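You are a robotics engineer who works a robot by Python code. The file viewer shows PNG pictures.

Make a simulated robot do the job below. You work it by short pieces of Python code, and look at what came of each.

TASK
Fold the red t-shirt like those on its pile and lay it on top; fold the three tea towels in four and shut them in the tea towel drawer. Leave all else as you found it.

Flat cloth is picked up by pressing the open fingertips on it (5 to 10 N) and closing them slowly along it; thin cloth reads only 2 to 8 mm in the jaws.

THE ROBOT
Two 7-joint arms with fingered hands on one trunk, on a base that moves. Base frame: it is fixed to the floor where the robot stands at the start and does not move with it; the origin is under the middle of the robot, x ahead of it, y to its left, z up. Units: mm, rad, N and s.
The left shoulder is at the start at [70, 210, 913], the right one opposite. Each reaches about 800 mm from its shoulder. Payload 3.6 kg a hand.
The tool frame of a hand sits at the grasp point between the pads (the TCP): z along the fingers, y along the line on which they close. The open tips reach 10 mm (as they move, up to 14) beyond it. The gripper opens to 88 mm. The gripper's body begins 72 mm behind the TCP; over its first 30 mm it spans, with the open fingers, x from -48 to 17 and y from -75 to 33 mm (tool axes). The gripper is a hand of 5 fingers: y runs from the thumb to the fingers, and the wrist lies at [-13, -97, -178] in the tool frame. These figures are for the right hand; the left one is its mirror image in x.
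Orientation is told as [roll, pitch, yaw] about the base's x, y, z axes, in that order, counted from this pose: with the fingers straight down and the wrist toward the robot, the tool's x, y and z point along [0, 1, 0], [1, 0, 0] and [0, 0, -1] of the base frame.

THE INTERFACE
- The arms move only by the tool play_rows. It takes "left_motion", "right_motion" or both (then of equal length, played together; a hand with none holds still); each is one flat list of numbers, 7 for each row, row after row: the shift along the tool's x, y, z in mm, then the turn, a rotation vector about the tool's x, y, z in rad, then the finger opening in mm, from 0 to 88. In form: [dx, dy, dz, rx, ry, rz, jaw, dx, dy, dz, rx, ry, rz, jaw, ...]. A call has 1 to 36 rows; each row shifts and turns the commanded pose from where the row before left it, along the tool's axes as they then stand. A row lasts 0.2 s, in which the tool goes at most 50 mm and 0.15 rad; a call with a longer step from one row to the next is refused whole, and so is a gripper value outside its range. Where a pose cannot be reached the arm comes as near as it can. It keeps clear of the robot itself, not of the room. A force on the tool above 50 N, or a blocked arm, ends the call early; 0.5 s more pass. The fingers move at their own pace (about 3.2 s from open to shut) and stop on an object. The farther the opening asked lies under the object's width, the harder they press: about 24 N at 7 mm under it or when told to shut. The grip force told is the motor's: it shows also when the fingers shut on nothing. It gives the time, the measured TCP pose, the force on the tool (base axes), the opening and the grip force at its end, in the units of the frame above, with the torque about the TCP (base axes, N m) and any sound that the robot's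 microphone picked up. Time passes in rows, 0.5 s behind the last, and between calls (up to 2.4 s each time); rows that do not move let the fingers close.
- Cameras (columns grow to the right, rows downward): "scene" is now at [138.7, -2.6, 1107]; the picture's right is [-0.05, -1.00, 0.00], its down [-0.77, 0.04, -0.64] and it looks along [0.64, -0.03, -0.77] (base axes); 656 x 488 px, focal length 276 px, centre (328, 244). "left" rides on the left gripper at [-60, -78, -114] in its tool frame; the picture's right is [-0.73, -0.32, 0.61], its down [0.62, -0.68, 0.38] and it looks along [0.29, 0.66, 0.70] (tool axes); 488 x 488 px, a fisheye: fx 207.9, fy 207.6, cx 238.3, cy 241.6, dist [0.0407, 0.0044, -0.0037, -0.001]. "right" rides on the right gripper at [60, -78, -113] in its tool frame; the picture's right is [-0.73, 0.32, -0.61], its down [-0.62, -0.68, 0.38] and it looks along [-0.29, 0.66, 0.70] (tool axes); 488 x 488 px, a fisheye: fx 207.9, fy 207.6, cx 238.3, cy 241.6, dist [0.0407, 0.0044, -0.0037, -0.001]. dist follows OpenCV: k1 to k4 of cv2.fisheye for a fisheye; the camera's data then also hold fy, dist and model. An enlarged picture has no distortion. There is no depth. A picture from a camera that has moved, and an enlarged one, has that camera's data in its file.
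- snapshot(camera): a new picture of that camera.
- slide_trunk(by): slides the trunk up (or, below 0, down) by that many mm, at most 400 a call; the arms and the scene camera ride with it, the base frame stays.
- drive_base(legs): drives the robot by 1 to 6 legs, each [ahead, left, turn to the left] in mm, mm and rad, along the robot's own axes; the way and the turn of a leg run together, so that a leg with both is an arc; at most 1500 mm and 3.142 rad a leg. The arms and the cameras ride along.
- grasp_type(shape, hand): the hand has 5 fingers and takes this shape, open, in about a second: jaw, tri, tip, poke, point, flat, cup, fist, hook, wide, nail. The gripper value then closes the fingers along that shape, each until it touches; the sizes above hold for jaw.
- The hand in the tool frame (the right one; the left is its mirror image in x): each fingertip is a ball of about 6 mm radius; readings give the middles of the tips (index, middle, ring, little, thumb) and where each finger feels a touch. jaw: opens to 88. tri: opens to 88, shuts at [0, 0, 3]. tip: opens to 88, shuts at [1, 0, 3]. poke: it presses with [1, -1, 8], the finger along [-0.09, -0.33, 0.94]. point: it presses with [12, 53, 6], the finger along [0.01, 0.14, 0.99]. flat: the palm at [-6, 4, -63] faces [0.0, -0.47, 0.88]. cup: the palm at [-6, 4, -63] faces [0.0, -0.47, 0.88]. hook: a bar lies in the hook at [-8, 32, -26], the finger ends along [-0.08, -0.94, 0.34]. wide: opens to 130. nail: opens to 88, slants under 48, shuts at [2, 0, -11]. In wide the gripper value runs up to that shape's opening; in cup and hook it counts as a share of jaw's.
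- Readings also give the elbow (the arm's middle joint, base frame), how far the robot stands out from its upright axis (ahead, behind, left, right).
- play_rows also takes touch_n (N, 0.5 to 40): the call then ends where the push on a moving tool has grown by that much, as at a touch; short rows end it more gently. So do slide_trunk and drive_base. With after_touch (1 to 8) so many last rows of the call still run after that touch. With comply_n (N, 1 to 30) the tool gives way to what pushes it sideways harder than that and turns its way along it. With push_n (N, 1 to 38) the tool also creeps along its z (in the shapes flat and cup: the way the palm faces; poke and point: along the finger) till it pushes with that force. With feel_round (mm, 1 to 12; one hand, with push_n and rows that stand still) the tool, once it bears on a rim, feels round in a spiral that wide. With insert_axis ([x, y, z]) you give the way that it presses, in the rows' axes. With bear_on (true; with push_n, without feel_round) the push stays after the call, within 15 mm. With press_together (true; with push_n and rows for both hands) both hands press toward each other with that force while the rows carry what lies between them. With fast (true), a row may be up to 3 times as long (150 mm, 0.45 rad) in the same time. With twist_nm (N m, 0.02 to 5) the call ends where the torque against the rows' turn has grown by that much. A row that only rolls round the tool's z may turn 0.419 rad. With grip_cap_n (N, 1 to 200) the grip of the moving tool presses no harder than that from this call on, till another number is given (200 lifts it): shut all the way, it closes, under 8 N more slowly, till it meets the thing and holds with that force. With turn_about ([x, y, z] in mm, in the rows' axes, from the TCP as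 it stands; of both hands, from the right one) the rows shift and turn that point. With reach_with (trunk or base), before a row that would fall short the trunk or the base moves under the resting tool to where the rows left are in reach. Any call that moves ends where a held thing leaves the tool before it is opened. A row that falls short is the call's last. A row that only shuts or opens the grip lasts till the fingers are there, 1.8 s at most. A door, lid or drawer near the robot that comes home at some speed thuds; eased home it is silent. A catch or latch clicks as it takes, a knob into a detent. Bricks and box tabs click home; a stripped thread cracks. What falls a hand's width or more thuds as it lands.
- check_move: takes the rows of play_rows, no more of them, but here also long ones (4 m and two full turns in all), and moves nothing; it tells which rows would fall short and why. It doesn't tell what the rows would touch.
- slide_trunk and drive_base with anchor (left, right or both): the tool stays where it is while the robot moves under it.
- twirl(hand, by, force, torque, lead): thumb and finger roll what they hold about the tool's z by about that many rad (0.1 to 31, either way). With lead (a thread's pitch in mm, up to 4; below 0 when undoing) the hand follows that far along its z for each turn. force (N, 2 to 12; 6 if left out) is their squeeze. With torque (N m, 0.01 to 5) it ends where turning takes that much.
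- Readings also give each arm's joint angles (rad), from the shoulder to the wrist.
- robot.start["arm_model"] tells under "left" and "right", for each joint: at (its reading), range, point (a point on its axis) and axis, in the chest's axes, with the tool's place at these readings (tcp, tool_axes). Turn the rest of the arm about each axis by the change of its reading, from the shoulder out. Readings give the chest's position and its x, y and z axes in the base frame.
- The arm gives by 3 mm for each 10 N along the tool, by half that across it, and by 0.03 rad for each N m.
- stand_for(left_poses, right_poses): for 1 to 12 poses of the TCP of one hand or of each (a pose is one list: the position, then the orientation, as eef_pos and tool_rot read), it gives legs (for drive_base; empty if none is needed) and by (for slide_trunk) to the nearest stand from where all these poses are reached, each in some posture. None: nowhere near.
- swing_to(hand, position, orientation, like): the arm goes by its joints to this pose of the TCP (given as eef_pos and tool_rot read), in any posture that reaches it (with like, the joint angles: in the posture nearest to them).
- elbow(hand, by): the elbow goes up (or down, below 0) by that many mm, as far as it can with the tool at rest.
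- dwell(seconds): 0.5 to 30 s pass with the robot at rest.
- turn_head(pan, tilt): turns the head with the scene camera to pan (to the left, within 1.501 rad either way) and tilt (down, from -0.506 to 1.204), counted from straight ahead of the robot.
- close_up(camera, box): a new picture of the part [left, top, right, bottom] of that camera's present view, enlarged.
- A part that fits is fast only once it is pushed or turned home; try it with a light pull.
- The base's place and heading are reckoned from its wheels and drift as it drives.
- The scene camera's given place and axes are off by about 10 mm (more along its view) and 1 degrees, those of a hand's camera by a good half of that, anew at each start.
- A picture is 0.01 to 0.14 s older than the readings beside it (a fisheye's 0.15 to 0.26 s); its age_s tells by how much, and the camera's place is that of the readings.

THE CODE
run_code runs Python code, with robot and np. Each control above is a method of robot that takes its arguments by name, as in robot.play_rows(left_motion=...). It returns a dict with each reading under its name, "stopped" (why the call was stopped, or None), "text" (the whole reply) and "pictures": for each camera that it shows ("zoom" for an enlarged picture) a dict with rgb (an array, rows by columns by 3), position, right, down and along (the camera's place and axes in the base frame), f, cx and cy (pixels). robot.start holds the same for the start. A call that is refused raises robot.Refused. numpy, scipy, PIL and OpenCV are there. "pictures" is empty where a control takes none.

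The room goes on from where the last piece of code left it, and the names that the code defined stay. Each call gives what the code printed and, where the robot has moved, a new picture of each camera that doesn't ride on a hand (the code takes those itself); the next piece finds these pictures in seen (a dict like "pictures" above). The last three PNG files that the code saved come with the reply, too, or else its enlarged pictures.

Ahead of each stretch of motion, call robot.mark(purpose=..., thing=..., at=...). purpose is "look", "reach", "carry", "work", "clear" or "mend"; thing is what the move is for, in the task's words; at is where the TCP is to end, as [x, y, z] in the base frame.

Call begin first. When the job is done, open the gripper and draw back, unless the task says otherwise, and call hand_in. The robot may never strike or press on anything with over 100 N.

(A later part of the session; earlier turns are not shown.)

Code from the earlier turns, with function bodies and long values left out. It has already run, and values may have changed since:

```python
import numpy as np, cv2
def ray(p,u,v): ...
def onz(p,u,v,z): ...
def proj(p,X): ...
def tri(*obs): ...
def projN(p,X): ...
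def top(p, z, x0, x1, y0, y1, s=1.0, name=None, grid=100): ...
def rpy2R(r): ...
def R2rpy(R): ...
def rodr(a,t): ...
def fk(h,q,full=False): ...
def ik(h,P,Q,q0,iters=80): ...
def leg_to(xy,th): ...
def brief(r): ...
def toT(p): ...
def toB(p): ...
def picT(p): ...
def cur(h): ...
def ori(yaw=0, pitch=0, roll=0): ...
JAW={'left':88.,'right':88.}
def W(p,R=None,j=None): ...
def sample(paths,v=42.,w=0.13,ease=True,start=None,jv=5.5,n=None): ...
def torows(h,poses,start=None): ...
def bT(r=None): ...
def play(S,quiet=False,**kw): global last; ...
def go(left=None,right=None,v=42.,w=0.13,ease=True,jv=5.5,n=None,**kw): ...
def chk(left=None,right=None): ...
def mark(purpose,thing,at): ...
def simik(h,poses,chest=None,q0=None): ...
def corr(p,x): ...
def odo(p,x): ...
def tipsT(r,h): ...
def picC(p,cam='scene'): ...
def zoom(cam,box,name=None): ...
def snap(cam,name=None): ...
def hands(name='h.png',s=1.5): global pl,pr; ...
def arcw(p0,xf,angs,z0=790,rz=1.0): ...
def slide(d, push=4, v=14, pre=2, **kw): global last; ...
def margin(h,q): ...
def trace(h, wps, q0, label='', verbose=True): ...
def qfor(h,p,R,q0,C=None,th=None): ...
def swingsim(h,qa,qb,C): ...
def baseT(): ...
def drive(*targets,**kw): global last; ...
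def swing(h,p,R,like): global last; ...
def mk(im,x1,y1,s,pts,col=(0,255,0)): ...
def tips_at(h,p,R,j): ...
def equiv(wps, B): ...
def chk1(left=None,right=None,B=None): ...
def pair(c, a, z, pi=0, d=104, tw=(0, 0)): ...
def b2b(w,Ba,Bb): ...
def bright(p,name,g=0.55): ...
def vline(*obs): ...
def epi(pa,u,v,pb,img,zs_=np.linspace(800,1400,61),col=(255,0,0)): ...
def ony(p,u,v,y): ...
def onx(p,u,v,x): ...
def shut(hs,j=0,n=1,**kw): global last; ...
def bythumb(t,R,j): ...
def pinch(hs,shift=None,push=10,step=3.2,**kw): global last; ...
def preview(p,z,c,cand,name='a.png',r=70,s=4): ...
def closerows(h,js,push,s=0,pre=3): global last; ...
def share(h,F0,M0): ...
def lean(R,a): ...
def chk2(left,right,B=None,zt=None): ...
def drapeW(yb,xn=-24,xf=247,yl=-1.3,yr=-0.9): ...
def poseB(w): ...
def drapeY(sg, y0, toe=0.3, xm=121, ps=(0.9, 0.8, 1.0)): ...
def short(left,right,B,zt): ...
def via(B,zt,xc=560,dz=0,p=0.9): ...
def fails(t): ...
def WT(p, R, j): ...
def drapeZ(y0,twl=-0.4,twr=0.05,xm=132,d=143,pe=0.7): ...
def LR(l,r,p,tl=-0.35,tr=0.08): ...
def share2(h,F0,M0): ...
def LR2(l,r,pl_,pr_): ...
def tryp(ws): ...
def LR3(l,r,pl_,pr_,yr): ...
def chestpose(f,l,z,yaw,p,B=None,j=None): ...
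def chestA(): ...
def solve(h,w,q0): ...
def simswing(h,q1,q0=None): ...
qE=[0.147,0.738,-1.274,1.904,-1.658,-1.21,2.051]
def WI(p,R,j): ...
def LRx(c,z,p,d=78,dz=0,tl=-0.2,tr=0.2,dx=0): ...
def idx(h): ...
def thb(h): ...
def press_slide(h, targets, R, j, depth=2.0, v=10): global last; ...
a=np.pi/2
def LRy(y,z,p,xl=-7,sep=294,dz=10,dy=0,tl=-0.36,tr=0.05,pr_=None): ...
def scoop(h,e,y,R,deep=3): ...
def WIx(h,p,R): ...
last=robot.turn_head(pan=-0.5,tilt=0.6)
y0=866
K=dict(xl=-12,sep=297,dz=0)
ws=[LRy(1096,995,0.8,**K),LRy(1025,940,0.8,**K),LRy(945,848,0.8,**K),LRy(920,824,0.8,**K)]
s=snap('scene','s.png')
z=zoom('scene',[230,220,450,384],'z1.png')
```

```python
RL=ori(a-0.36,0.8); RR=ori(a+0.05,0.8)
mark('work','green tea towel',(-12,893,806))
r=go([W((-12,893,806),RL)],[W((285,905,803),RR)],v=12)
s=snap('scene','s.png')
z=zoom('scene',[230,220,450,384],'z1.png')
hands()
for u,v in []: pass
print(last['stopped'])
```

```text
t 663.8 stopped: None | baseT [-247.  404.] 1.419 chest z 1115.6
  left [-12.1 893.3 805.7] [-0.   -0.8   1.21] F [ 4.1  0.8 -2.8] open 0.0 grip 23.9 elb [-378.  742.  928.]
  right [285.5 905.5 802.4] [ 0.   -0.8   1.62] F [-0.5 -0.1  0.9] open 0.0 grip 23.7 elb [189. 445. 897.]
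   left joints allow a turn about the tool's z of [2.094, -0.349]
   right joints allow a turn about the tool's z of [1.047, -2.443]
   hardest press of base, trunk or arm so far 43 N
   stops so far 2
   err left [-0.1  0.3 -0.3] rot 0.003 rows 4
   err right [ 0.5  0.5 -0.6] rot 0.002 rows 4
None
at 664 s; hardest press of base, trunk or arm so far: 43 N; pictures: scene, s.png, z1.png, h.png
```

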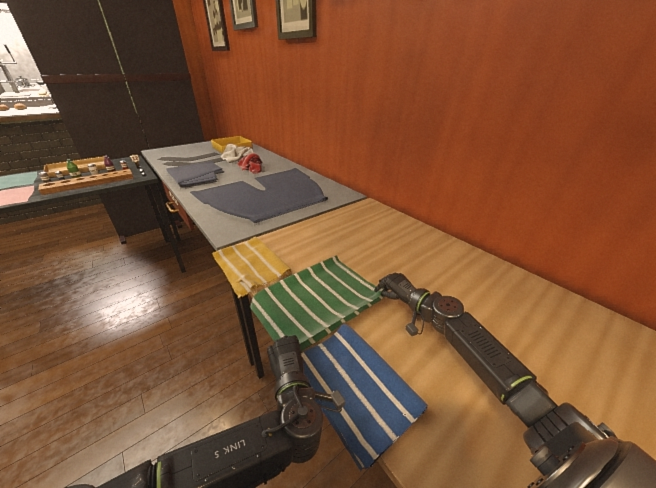

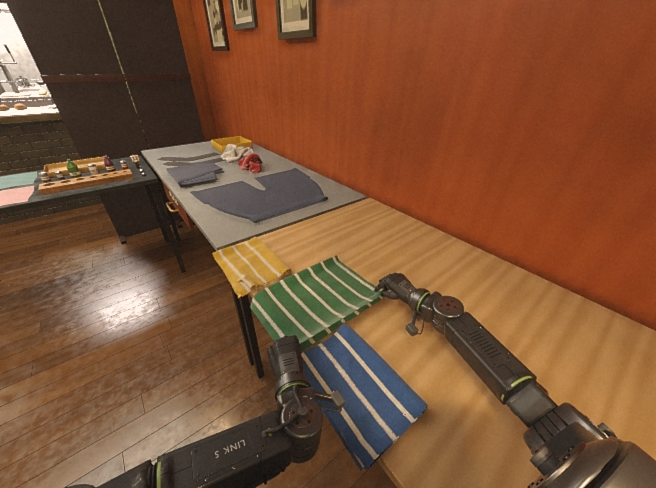

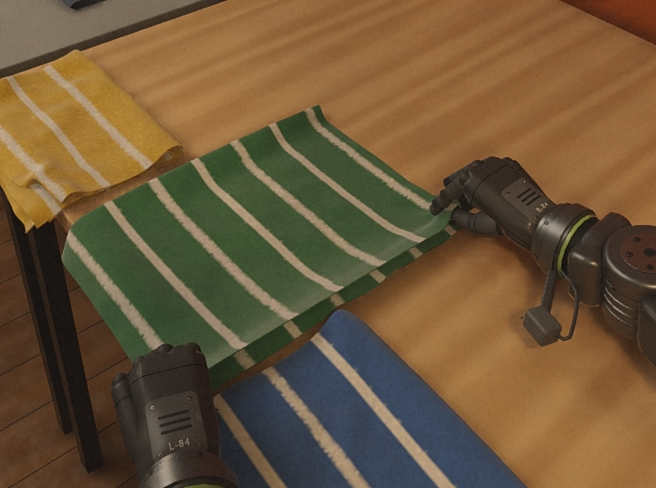

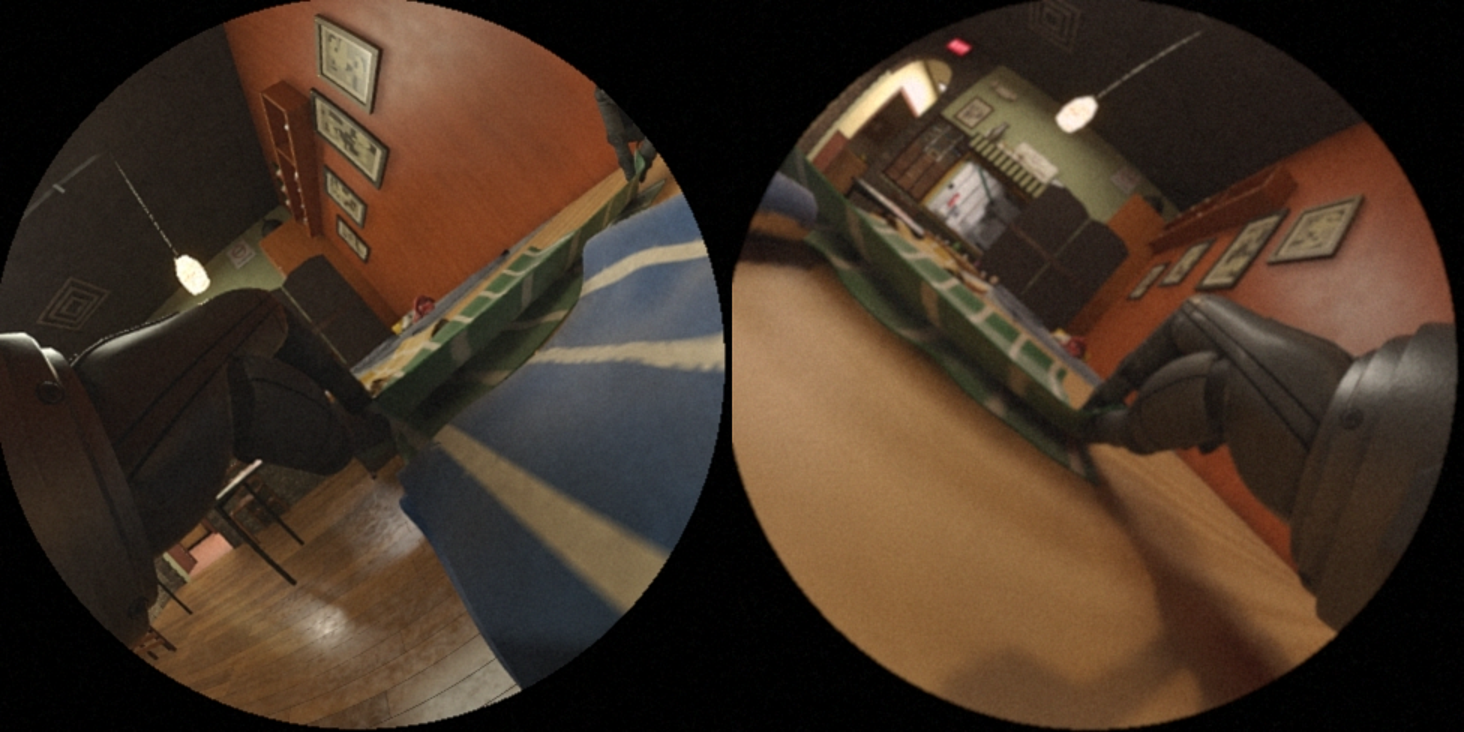

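```python
for u,v in [(247,347),(296,318),(339,289),(383,263),(424,240)]:
    print([np.round(onz(z,u,v,zz)) for zz in (798,804,810)])
for u,v in [(250,366),(297,335),(340,305),(382,280),(419,256)]:
    print(np.round(onz(z,u,v,783)))
print(thb('left'),thb('right'))
```

```text
[array([ 49., 889., 798.]), array([ 46., 885., 804.]), array([ 44., 881., 810.])]
[array([ 98., 888., 798.]), array([ 95., 884., 804.]), array([ 92., 880., 810.])]
[array([146., 891., 798.]), array([143., 887., 804.]), array([139., 883., 810.])]
[array([197., 890., 798.]), array([193., 886., 804.]), array([189., 882., 810.])]
[array([247., 888., 798.]), array([242., 884., 804.]), array([238., 880., 810.])]
[ 47. 882. 783.]
[ 95. 883. 783.]
[145. 886. 783.]
[193. 885. 783.]
[240. 886. 783.]
[-11.55812933 892.59267695 803.07917572] [289.6895959  904.235543   799.33524678]
at 664 s; hardest press of base, trunk or arm so far: 43 N; pictures: none, as the robot has not moved
```

```python
mark('clear','green tea towel',(-45,875,850))
tl_,tr_=thb('left'),thb('right')
r=go([WT(tl_,RL,22)],[WT(tr_,RR,22)],v=10,n=4,quiet=True)
r=go([WT(tl_,RL,22)],[WT(tr_,RR,22)],n=2,quiet=True)
print(last['left_opening'],last['right_opening'],thb('left'),thb('right'))
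r=go([WT(tl_+np.array([-20,-14,2]),RL,22),WT(tl_+np.array([-42,-24,50]),RL,22)],[WT(tr_+np.array([14,-22,0]),RR,22),WT(tr_+np.array([24,-42,55]),RR,22)],v=18)
s=snap('scene','s.png')
z=zoom('scene',[230,220,450,384],'z1.png')
print(last['left_joint angles'],last['right_joint angles'])
print(qE)
```

```text
24.1 20.6 [-12.87528833 892.62305566 802.97914543] [289.5462046  904.58043389 797.84404817]
t 668.3 stopped: None | baseT [-247.  404.] 1.419 chest z 1115.6
  left [-50.6 878.6 866. ] [-0.   -0.8   1.22] F [ 2.2  0.2 -3.1] open 24.1 grip 0.0 elb [-418.  677.  861.]
  right [313.8 872.4 867.6] [ 0.01 -0.8   1.62] F [ 1.1 -0.1  0.4] open 20.6 grip 0.0 elb [224. 407. 943.]
   left joints allow a turn about the tool's z of [2.094, -0.349]
   right joints allow a turn about the tool's z of [0.873, -2.443]
   hardest press of base, trunk or arm so far 43 N
   stops so far 2
   err left [-0.7  0.3 -0.7] rot 0.009 rows 6
   err right [ 0.6 -0.2 -0.3] rot 0.006 rows 6
[0.569, 0.094, -1.265, 1.813, -0.742, -1.258, 1.225] [-0.136, 0.962, 0.192, 1.525, 2.194, -0.372, -1.248]
[0.147, 0.738, -1.274, 1.904, -1.658, -1.21, 2.051]
at 668 s; hardest press of base, trunk or arm so far: 43 N; pictures: scene, s.png, z1.png
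```

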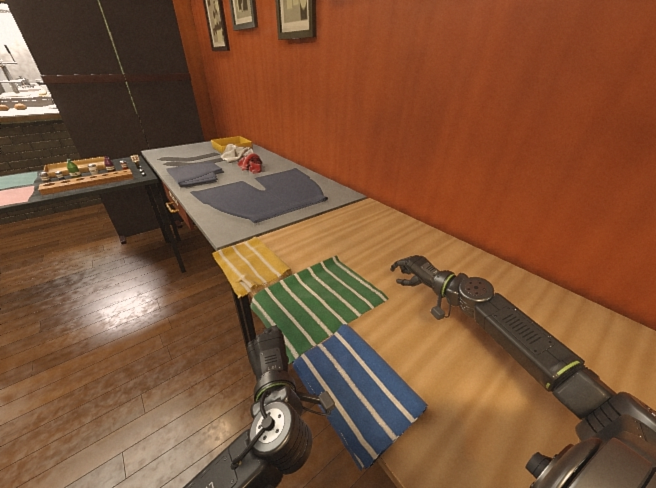

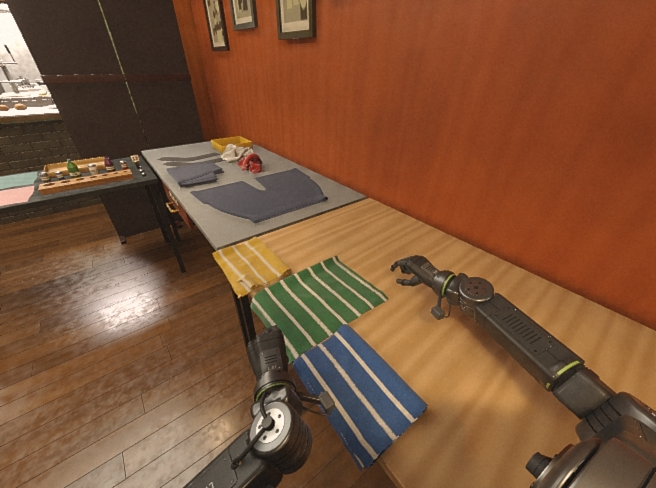

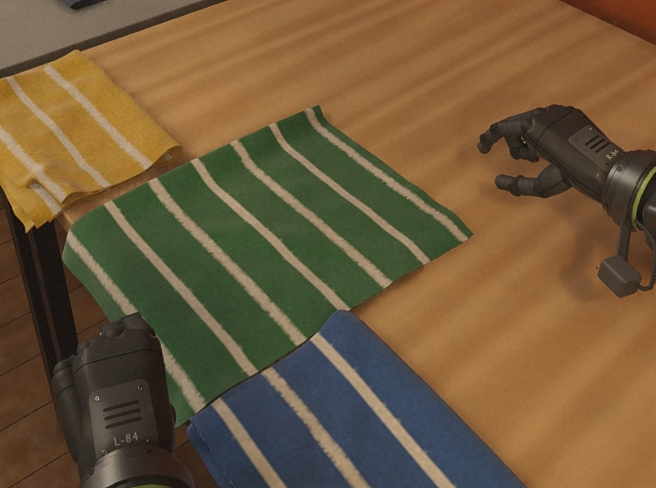

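```python
top(s,786,-100,400,750,1300,s=1.6,name='t.png',grid=50)
wR=chestpose(470,-170,960,0.2,1.1,j=22)
q=solve('right',wR,qE); print(q)
print(simswing('right',q if not isinstance(q,tuple) else q[0]))
print(np.round(wR[0]))
for j in robot.start['arm_model']['right']['joints'] if 'joints' in robot.start['arm_model']['right'] else []: print(j['range'])
```

```text
(array([ 0.37774703,  1.13057063, -0.99152443,  2.44094639, -0.91700287, -0.98188443,  1.71078252]), np.float64(0.0027301226477506367))
0.0 tcp [315. 871. 869.] wrist [337. 677. 923.] elb [227. 406. 941.]
0.17 tcp [218. 879. 832.] wrist [274. 710. 930.] elb [231. 421. 945.]
0.33 tcp [158. 870. 802.] wrist [210. 726. 935.] elb [235. 434. 949.]
0.5 tcp [125. 865. 794.] wrist [149. 724. 938.] elb [239. 446. 955.]
0.67 tcp [ 95. 869. 819.] wrist [ 94. 707. 942.] elb [242. 456. 962.]
0.83 tcp [ 52. 869. 876.] wrist [ 49. 679. 947.] elb [246. 463. 970.]
1.0 tcp [ -8. 843. 960.] wrist [ 14. 642. 954.] elb [250. 469. 978.]
None
[ -8. 843. 960.]
at 668 s; hardest press of base, trunk or arm so far: 43 N; pictures: t.png
```

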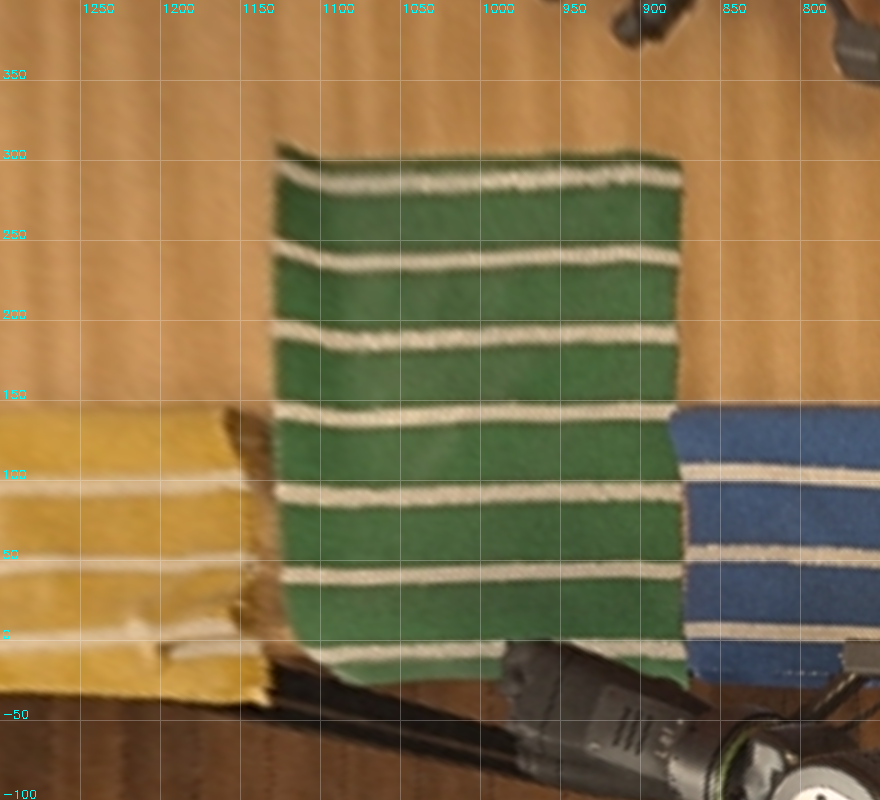

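```python
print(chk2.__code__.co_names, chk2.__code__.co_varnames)
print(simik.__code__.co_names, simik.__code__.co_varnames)
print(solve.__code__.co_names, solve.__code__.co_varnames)
print(chestA())
am=robot.start['arm_model']['right']
print(am if len(str(am))<2500 else am.keys())
wl=chestpose(490,190,1010,-0.2,1.05,j=22); wr=chestpose(520,-300,1020,0.2,0.95,j=22)
print(np.round(wl[0]),np.round(wr[0]))
print(tryp([(wl,wr)]))
```

```text
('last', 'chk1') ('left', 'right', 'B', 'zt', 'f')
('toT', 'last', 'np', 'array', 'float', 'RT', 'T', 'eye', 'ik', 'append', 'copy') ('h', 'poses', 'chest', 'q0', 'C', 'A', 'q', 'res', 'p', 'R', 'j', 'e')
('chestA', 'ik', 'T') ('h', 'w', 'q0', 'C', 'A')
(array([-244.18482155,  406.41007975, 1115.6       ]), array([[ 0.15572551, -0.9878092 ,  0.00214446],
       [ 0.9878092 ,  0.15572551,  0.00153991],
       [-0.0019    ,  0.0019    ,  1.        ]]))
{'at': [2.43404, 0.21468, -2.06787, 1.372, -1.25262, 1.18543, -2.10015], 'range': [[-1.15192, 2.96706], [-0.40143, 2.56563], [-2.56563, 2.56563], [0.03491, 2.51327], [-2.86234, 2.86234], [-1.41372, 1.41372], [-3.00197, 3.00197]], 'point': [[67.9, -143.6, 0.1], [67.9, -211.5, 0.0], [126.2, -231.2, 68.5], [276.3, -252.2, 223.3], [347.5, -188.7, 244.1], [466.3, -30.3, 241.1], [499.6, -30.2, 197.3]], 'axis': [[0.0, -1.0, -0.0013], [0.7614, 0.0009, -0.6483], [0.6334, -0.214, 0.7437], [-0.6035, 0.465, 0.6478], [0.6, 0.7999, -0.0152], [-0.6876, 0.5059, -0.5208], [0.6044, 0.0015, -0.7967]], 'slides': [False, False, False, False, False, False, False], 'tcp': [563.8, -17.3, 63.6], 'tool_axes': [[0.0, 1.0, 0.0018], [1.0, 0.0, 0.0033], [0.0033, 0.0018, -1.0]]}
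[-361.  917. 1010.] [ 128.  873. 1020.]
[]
at 668 s; hardest press of base, trunk or arm so far: 43 N; pictures: scene
```

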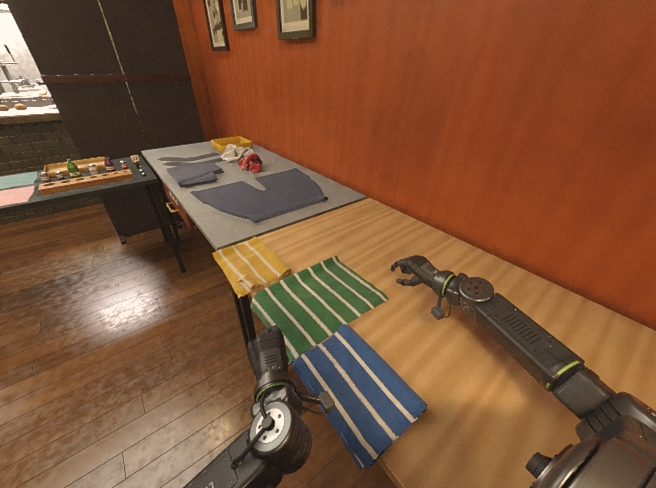

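```python
wl=chestpose(440,200,880,-0.2,1.15,j=30); wr=chestpose(520,-300,1020,0.2,0.95,j=22)
print(tryp([(wl,wr)]))
mark('clear','green tea towel',wr[0])
r=go([wl],[wr],v=36)
print(last['stopped'],last['left_joint angles'],last['right_joint angles'])
```

```text
[]
t 671.1 stopped: None | baseT [-247.  404.] 1.419 chest z 1115.6
  left [-377.   870.1  880.3] [ 0.   -1.14  1.21] F [ 3.   0.2 -4.2] open 31.1 grip 0.1 elb [-709.  580.  978.]
  right [ 127.3  872.3 1020.1] [-0.01 -0.95  1.63] F [1.9 0.1 0.7] open 20.6 grip 0.0 elb [ 279.  414. 1099.]
   left joints allow a turn about the tool's z of [1.396, -1.92]
   right joints allow a turn about the tool's z of [0.524, -4.538]
   hardest press of base, trunk or arm so far 43 N
   stops so far 2
   err left [1.2 0.6 0.3] rot 0.01 rows 11
   err right [-0.9 -0.7  0.1] rot 0.006 rows 11
None [0.108, 1.178, -1.009, 2.264, -1.405, -1.019, 2.11] [-0.661, 1.534, 0.41, 2.299, 2.621, 0.552, -1.211]
at 671 s; hardest press of base, trunk or arm so far: 43 N; pictures: scene
```

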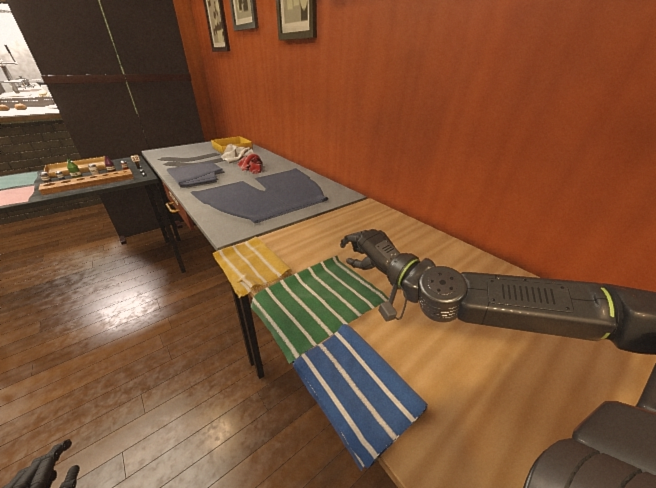

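```python
mark('reach','tea towel drawer',(-110,170,1020))
r=drive((-640,470,0))
print(last['stopped'],baseT(),cur('left')[0],cur('right')[0])
last=robot.turn_head(pan=-0.25,tilt=0.75)
s=snap('scene','s.png'); sA=s
hands()
```

```text
t 675.1 stopped: None | baseT [-636.  473.] -0.011 chest z 1115.6
  left [-194.3  667.8  879.8] [-0.   -1.15 -0.21] F [ 0.7 -2.9 -4.4] open 31.1 grip 0.1 elb [-531.  954.  977.]
  right [-120.5  169.3 1019.3] [-0.01 -0.95  0.2 ] F [ 0.3 -1.6  1.3] open 20.6 grip 0.1 elb [-552.  -47. 1100.]
   hardest press of base, trunk or arm so far 43 N
   stops so far 2
   cut short leg 1
None [-635.95344816  472.59612966   -0.011     ] [-194.30038863  667.83187179  879.8       ] [-120.51547932  169.3285246  1019.3       ]
at 676 s; hardest press of base, trunk or arm so far: 43 N; pictures: scene, s.png, h.png
```

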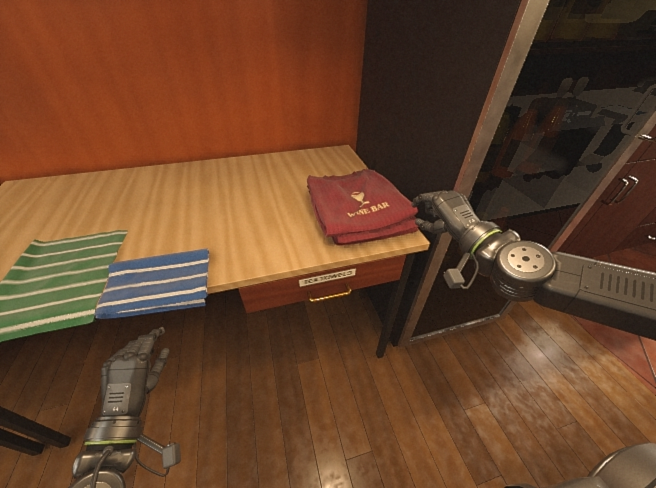

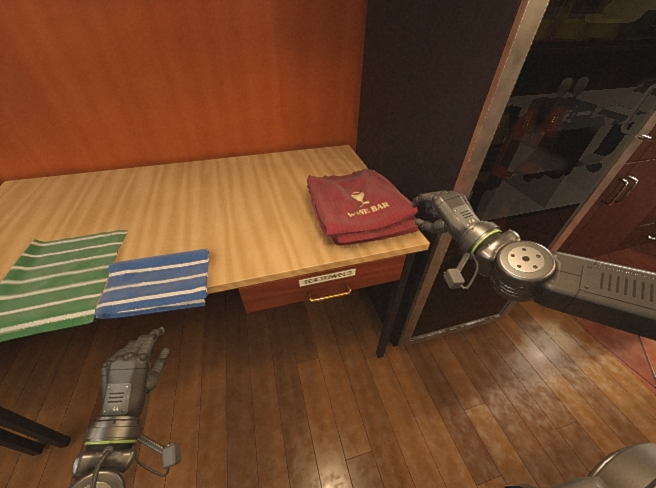

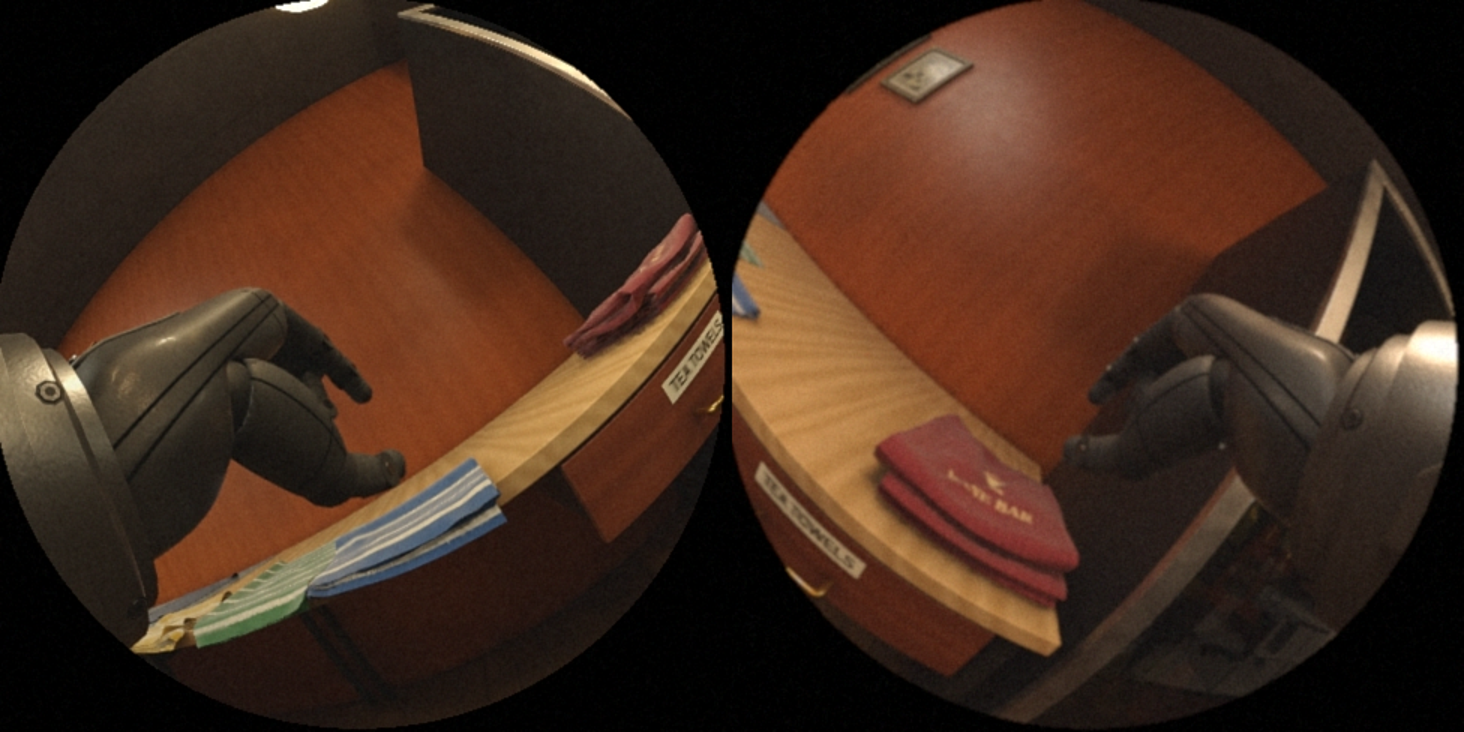

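```python
print(r['text'][-900:] if isinstance(r,dict) else r)
zA=zoom('scene',[230,240,420,330],'z1.png')
zL=zoom('left',[360,190,488,370],'z2.png')
zR=zoom('right',[0,300,160,460],'z3.png')
print(zA['rgb'].shape,zL['rgb'].shape,zR['rgb'].shape)
```

```text
None
(488, 656, 3) (488, 488, 3) (488, 488, 3)
at 676 s; hardest press of base, trunk or arm so far: 43 N; pictures: z1.png, z2.png, z3.png
```

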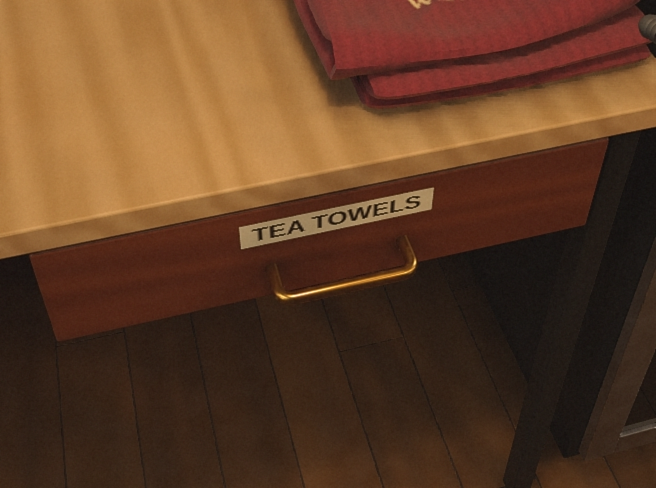

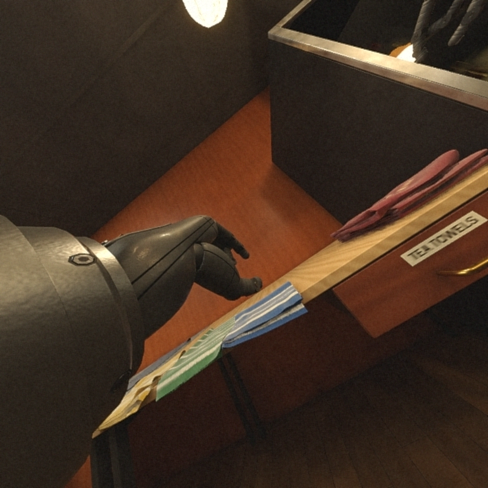

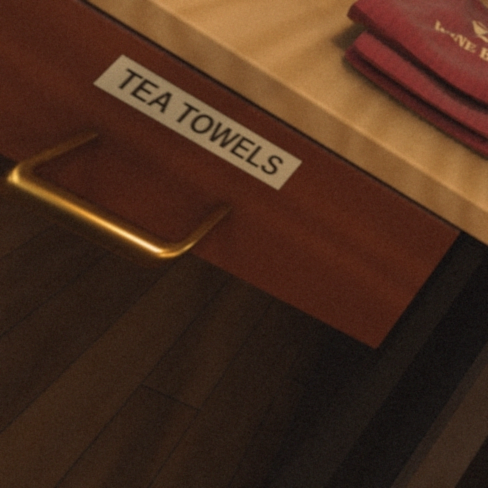

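```python
P={'labTL':((239,227),(122,54)),'labBR':((431,209),(279,190)),'footL':((273,264),(97,135)),'footR':((403,237),(229,207)),'barL':((282,298),(14,177)),'barR':((413,269),(168,254)),'BR':((584,226),(377,348)),'TR':((608,140),(459,230))}
for k,(p1,p2) in P.items():
    print(k,tri((zA,*p1),(zR,*p2)))
print('BL',tri((zA,58,341),(zL,374,338)))
print('footL',tri((zA,273,264),(zL,438,272)))
print('labTL',tri((zA,239,227),(zL,400,255)))
print('barL',tri((zA,282,298),(zL,463,273)))
print('edge',onz(zA,0,232,780),onz(zA,640,102,780))
```

```text
labTL (array([ 16.6, 396.2, 730. ]), [2.1, 2.1])
labBR (array([ 21.2, 224.9, 700. ]), [2.5, 2.5])
footL (array([ 22.7, 368.9, 665.2]), [2.3, 2.3])
footR (array([ 22.8, 248.8, 667.4]), [3.0, 3.0])
barL (array([-12.3, 368.6, 661.6]), [2.3, 2.3])
barR (array([-18. , 253.1, 672.7]), [2.7, 2.7])
BR (array([ 27.4,  59.6, 623.9]), [4.0, 4.0])
TR (array([  3.2,  75.1, 766.3]), [2.6, 2.6])
BL (array([ 11. , 561.1, 631. ]), [0.4, 0.4])
footL (array([ 16. , 369.5, 669.3]), [0.6, 0.6])
labTL (array([ 10.8, 396.4, 732.6]), [0.8, 0.8])
barL (array([-19.4, 369.9, 668.4]), [0.5, 0.5])
edge [ 10.66391826 575.74329183 780.        ] [ 24.82501516  38.26898506 780.        ]
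at 676 s; hardest press of base, trunk or arm so far: 43 N; pictures: none, as the robot has not moved
```

```python
bar=np.array([-18.5,309,668.]); yawD=0.026
def hookpose(b,p,j=None,yaw=yawD):
    R=ori(yaw,p)
    return W(np.array(b)-R@np.array([-15,32,-26.]),R,j)
nD=np.array([np.cos(yawD),np.sin(yawD),0])
for p in (0.9,1.0,1.1):
    q0=qE
    for dx,dz in [(-90,50),(6,42),(6,0),(-100,0),(-200,0),(-300,0),(-340,0)]:
        w=hookpose(bar+nD*dx+[0,0,dz],p)
        q,e=solve('right',w,q0); q0=q
        print(p,dx,dz,np.round(w[0]),np.round(q,2),round(e,2))
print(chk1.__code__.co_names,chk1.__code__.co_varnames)
```

```text
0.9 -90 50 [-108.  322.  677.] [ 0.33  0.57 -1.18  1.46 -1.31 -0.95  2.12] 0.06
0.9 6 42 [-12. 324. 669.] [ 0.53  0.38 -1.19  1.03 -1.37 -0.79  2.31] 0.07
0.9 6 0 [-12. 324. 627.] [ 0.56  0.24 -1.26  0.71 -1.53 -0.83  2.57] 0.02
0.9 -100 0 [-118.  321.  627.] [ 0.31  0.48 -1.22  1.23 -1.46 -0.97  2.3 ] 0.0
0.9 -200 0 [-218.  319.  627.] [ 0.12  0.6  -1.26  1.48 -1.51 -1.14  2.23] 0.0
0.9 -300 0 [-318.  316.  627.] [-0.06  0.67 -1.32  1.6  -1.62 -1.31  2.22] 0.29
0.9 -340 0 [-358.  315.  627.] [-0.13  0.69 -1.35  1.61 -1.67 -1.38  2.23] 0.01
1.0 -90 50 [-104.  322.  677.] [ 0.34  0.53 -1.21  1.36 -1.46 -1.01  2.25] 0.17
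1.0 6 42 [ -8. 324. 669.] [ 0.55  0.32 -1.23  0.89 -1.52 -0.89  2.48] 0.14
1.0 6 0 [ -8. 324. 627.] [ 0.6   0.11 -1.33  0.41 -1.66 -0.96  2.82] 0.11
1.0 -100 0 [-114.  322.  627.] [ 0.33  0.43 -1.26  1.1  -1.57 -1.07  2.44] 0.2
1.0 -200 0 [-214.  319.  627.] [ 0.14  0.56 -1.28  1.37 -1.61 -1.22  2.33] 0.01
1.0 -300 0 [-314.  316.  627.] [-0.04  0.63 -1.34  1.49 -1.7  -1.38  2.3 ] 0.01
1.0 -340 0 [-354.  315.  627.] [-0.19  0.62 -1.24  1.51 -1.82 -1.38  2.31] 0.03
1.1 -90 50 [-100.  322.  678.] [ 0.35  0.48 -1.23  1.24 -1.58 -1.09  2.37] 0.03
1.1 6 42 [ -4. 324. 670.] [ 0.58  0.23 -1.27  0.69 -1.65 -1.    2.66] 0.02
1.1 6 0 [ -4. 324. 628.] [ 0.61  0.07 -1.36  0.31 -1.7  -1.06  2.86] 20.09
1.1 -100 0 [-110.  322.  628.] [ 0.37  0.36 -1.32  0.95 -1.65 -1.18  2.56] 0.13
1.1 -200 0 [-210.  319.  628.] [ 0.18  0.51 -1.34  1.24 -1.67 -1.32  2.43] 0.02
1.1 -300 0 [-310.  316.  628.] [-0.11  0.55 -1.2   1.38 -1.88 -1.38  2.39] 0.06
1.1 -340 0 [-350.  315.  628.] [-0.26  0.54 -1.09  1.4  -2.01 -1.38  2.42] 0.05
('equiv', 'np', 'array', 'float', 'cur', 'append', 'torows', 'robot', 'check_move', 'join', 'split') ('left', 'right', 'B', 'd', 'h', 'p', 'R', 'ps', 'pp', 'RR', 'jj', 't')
at 676 s; hardest press of base, trunk or arm so far: 43 N; pictures: none, as the robot has not moved
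```

```python
pH=0.88
w0=hookpose(bar-nD*110+[0,0,80],pH)
q,e=solve('right',w0,qE); print(np.round(w0[0]),np.round(q,2),e)
simswing('right',q)
```

```text
[-129.  321.  707.] [ 0.28  0.65 -1.16  1.67 -1.21 -0.97  1.97] 0.042473310650350767
0.0 tcp [-123.  168. 1020.] wrist [-318.  117. 1045.] elb [-554.  -48. 1099.]
0.17 tcp [-141.  179.  967.] wrist [-323.   91.  990.] elb [-575.  -43. 1056.]
0.33 tcp [-169.  198.  863.] wrist [-327.   89.  928.] elb [-582.  -30. 1009.]
0.5 tcp [-193.  211.  749.] wrist [-329.  115.  866.] elb [-576.   -8.  962.]
0.67 tcp [-196.  219.  667.] wrist [-327.  166.  812.] elb [-557.   20.  921.]
0.83 tcp [-165.  245.  649.] wrist [-326.  232.  771.] elb [-527.   54.  889.]
1.0 tcp [-129.  321.  707.] wrist [-328.  303.  745.] elb [-489.   93.  869.]
at 676 s; hardest press of base, trunk or arm so far: 43 N; pictures: none, as the robot has not moved
```

```python
mark('reach','tea towel drawer',w0[0])
r=swing('right',w0[0],w0[1],list(map(float,q)))
print(last['stopped'],last['right_joint angles'],cur('right')[0])
last=robot.grasp_type(shape='hook',hand='right')
print(last['text'])
hands()
```

```text
t 681.2 stopped: None | baseT [-636.  473.] -0.011 chest z 1115.9
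  left [-195.1  668.3  880.1] [-0.   -1.15 -0.21] F [ 0.7 -3.1 -4.5] open 31.1 grip 0.1 elb [-531.  954.  978.]
  right [-129.6  320.8  706.7] [ 0.   -0.88  0.02] F [-0.  -1.3  1. ] open 20.6 grip 0.0 elb [-498.   95.  866.]
   hardest press of base, trunk or arm so far 43 N
   stops so far 2
None [0.241, 0.648, -1.101, 1.676, -1.236, -0.941, 1.958] [-129.63600082  320.79134541  706.7       ]
clock: 682.8
left_eef_pos: [514.7, 666.3, 880.1]
left_tool_rot: [-0.002, -1.152, -0.407]
left_ft_force: [0.1, -3.2, -4.4]
left_ft_torque: [-0.26, -0.46, 0.43]
left_opening: 31.1
left_finger_force: 0.0
left_shape: tip
left_fingertips: [[-0.4, 21.6, 2.7], [7.2, -3.2, -39.2], [21.0, -6.0, -47.2], [30.8, -7.1, -51.5], [0.1, -21.7, 2.3]]
left_joint angles: [0.106, 1.175, -1.009, 2.258, -1.414, -1.023, 2.115]
left_elbow: [240.0, 1011.0, 978.0]
right_eef_pos: [512.3, 312.6, 706.7]
right_tool_rot: [0.002, -0.878, -0.168]
right_ft_force: [0.3, -1.5, 0.5]
right_ft_torque: [-0.02, 0.04, 0.11]
right_opening: 39.9
right_finger_force: 0.1
right_shape: hook
right_fingertips: [[7.1, 28.9, -13.5], [-8.9, 32.4, -8.1], [-22.7, 28.4, -11.8], [-39.2, 20.6, -23.0], [39.9, 41.9, -34.1]]
right_joint angles: [0.241, 0.648, -1.101, 1.676, -1.236, -0.941, 1.958]
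right_elbow: [108.0, 162.0, 866.0]
trunk travel left (down, up): [-651.0, 289.0]
robot x, y, heading: [44.5, 558.8, -0.204]
stands out: [540.0, 270.0, 560.0, 450.0]
chest position: [44.5, 558.4, 1115.9]
chest axes: [[0.9789, -0.2045, -0.0015], [0.2045, 0.9789, -0.0004], [0.0015, 0.0001, 1.0]]
head pan, tilt: [-0.248, 0.75]
hardest press of base, trunk or arm so far: 43 N
stops so far: 2
at 683 s; hardest press of base, trunk or arm so far: 43 N; pictures: scene, h.png
```

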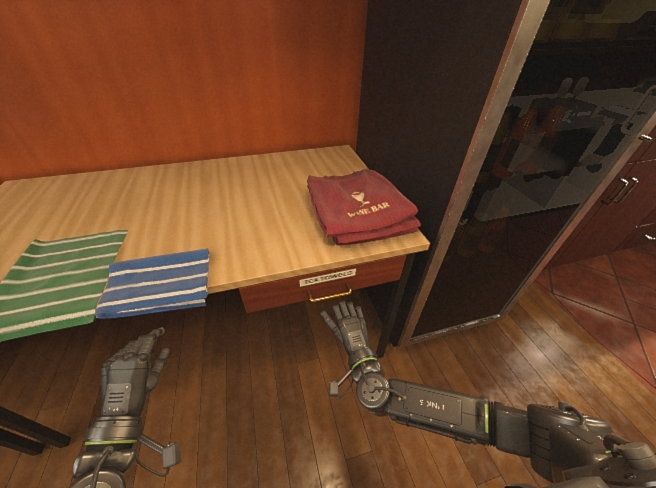

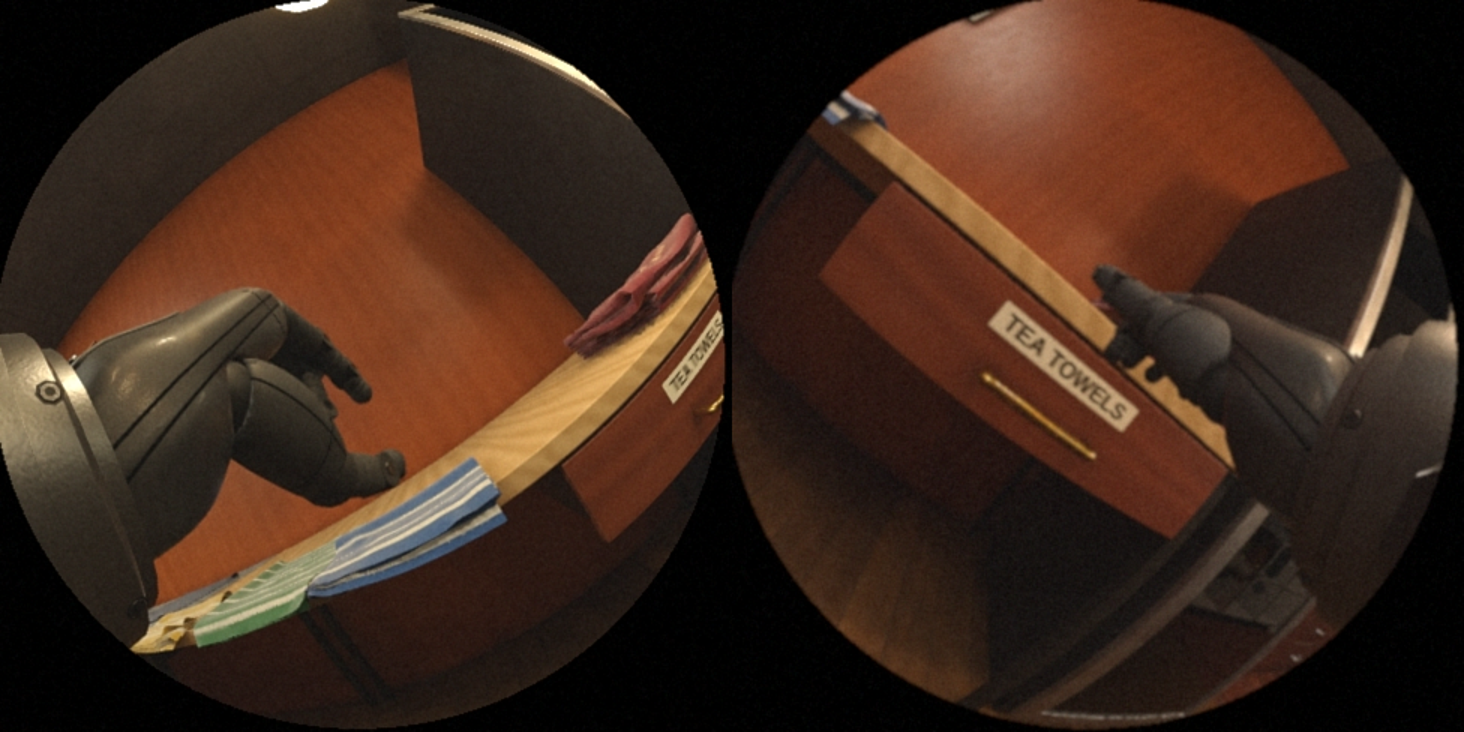

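```python
JAW['right']=88
zR2=zoom('right',[140,210,280,350],'z3.png')
pr=snap('right')
print(tri((zA,282,298),(pr,168.7,251.3)),tri((zA,413,269),(pr,242,304)))
print(tri((zR,14,177),(pr,168.7,251.3)),tri((zR,168,254),(pr,242,304)))
print(proj(zR2,np.array([-19,369,668.])),proj(zR2,np.array([-17,249,668.])))
```

```text
(array([-21.2, 369.2, 670.2]), [0.7, 0.7]) (array([-22. , 253.1, 673. ]), [0.8, 0.8])
(array([-13.9, 367.2, 668.4]), [1.1, 1.1]) (array([-16.6, 251.5, 673.1]), [2.1, 2.1])
[126.6105553  136.52349763] [355.15382462 305.29600008]
at 683 s; hardest press of base, trunk or arm so far: 43 N; pictures: z3.png
```

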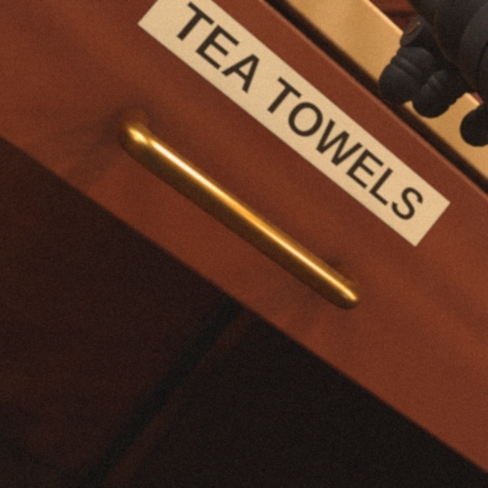

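```python
bar=np.array([-18.5,320,670.])
w1=hookpose(bar-nD*25+[0,0,38],pH,88); w2=hookpose(bar+nD*2+[0,0,28],pH,88); w3=hookpose(bar+nD*2+[0,0,1],pH,88)
mark('reach','tea towel drawer',w3[0])
r=go(None,[w1],v=30,quiet=True)
r=go(None,[w2,w3],v=8,touch_n=7)
print(last['stopped'],last['right_fingertips'],last.get('right_touch'))
hands()
```

```text
t 687.0 stopped: stopped in row 7 (right hand): the force on the tool changed by as much as was asked; the commanded pose now lies on the row's line, as far along as the tool got | baseT [-636.  473.] -0.011 chest z 1115.9
  left [-195.4  668.7  880.1] [-0.   -1.15 -0.21] F [ 0.2 -2.9 -4.5] open 31.1 grip 0.0 elb [-531.  954.  978.]
  right [-16.5 334.7 650.9] [-0.02 -0.89  0.04] F [-0.5 -1.4  5.1] open 39.9 grip 0.0 elb [-416.  189.  859.]
   right_touch [None, None, None, [-41.2, 15.2, -20.0], None]
   right joints allow a turn about the tool's z of [2.618, -2.269]
   hardest press of base, trunk or arm so far 43 N
   stops so far 2
   stopped in row 7 (right hand) the force on the tool changed by as much as was asked; the commanded pose now lies on the row's line, as far along as the tool got
   err right [ 0.7 -0.3 21.1] rot 0.017 rows 8
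stopped in row 7 (right hand): the force on the tool changed by as much as was asked; the commanded pose now lies on the row's line, as far along as the tool got [[7.5, 28.9, -14.0], [-8.9, 31.1, -7.5], [-23.7, 26.8, -12.8], [-39.0, 18.3, -25.5], [40.5, 40.7, -35.2]] [None, None, None, [-41.2, 15.2, -20.0], None]
at 687 s; hardest press of base, trunk or arm so far: 43 N; pictures: scene, h.png
```

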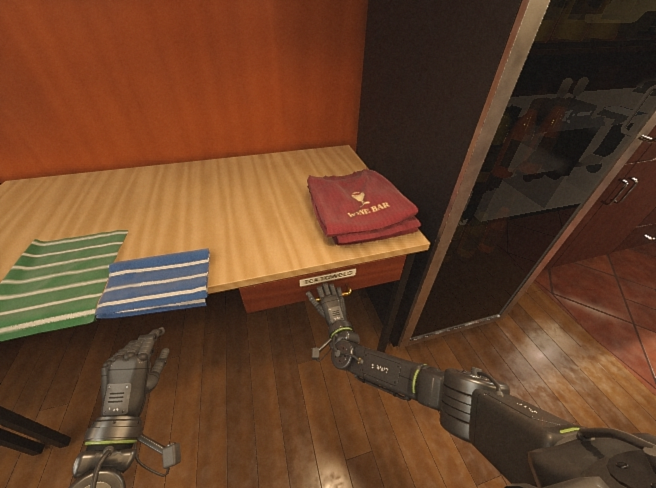

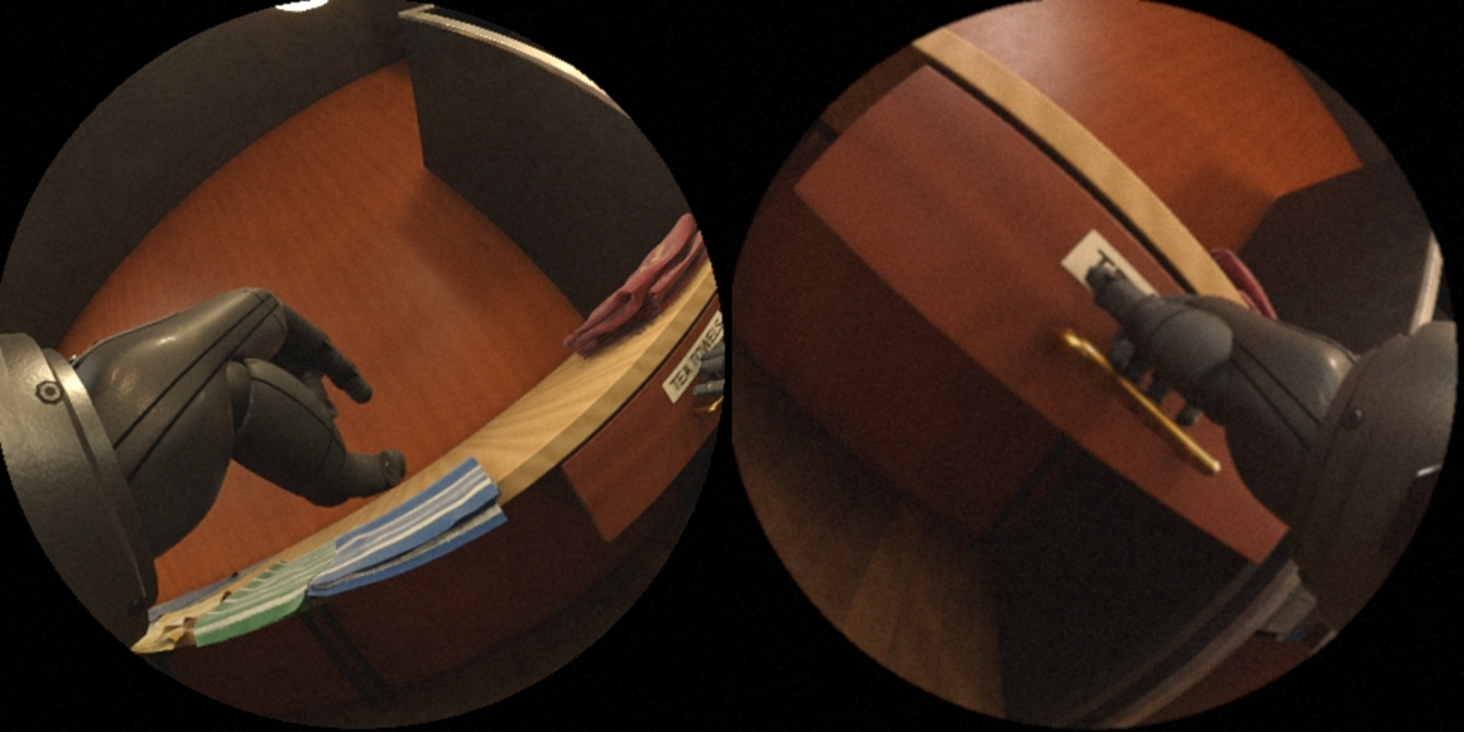

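```python
Rh=ori(yawD+0.2,pH)
w2=W((-9,336,652),Rh,88); w3=W((-9,336,633),Rh,88)
mark('reach','tea towel drawer',w3[0])
r=go(None,[w2,w3],v=7,touch_n=9)
print(last['stopped'],last['right_fingertips'],last.get('right_touch'))
p,R=cur('right')
print([np.round(p+R@np.array(t)) for t in last['right_fingertips']])
hands()
```

```text
t 688.9 stopped: None | baseT [-636.  473.] -0.011 chest z 1115.9
  left [-195.6  668.6  880.3] [-0.   -1.15 -0.21] F [ 0.5 -2.9 -4.5] open 31.1 grip 0.0 elb [-531.  954.  978.]
  right [-11.2 336.1 633.4] [ 0.01 -0.88  0.22] F [-5.7 -1.1  3.5] open 39.9 grip 0.0 elb [-395.  189.  873.]
   right_touch [None, [-9.4, 48.8, -9.2], None, None, None]
   right joints allow a turn about the tool's z of [5.236, -2.269]
   hardest press of base, trunk or arm so far 43 N
   stops so far 2
   err right [-2.2  0.1  0.4] rot 0.009 rows 6
None [[7.5, 28.9, -14.0], [-8.0, 30.7, -9.1], [-23.7, 26.8, -12.8], [-39.5, 17.2, -26.4], [40.5, 40.7, -35.2]] [None, [-9.4, 48.8, -9.2], None, None, None]
[array([ -6., 345., 665.]), array([  3., 331., 663.]), array([  1., 314., 662.]), array([-11., 295., 663.]), array([-22., 375., 687.])]
at 689 s; hardest press of base, trunk or arm so far: 43 N; pictures: scene, h.png
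```

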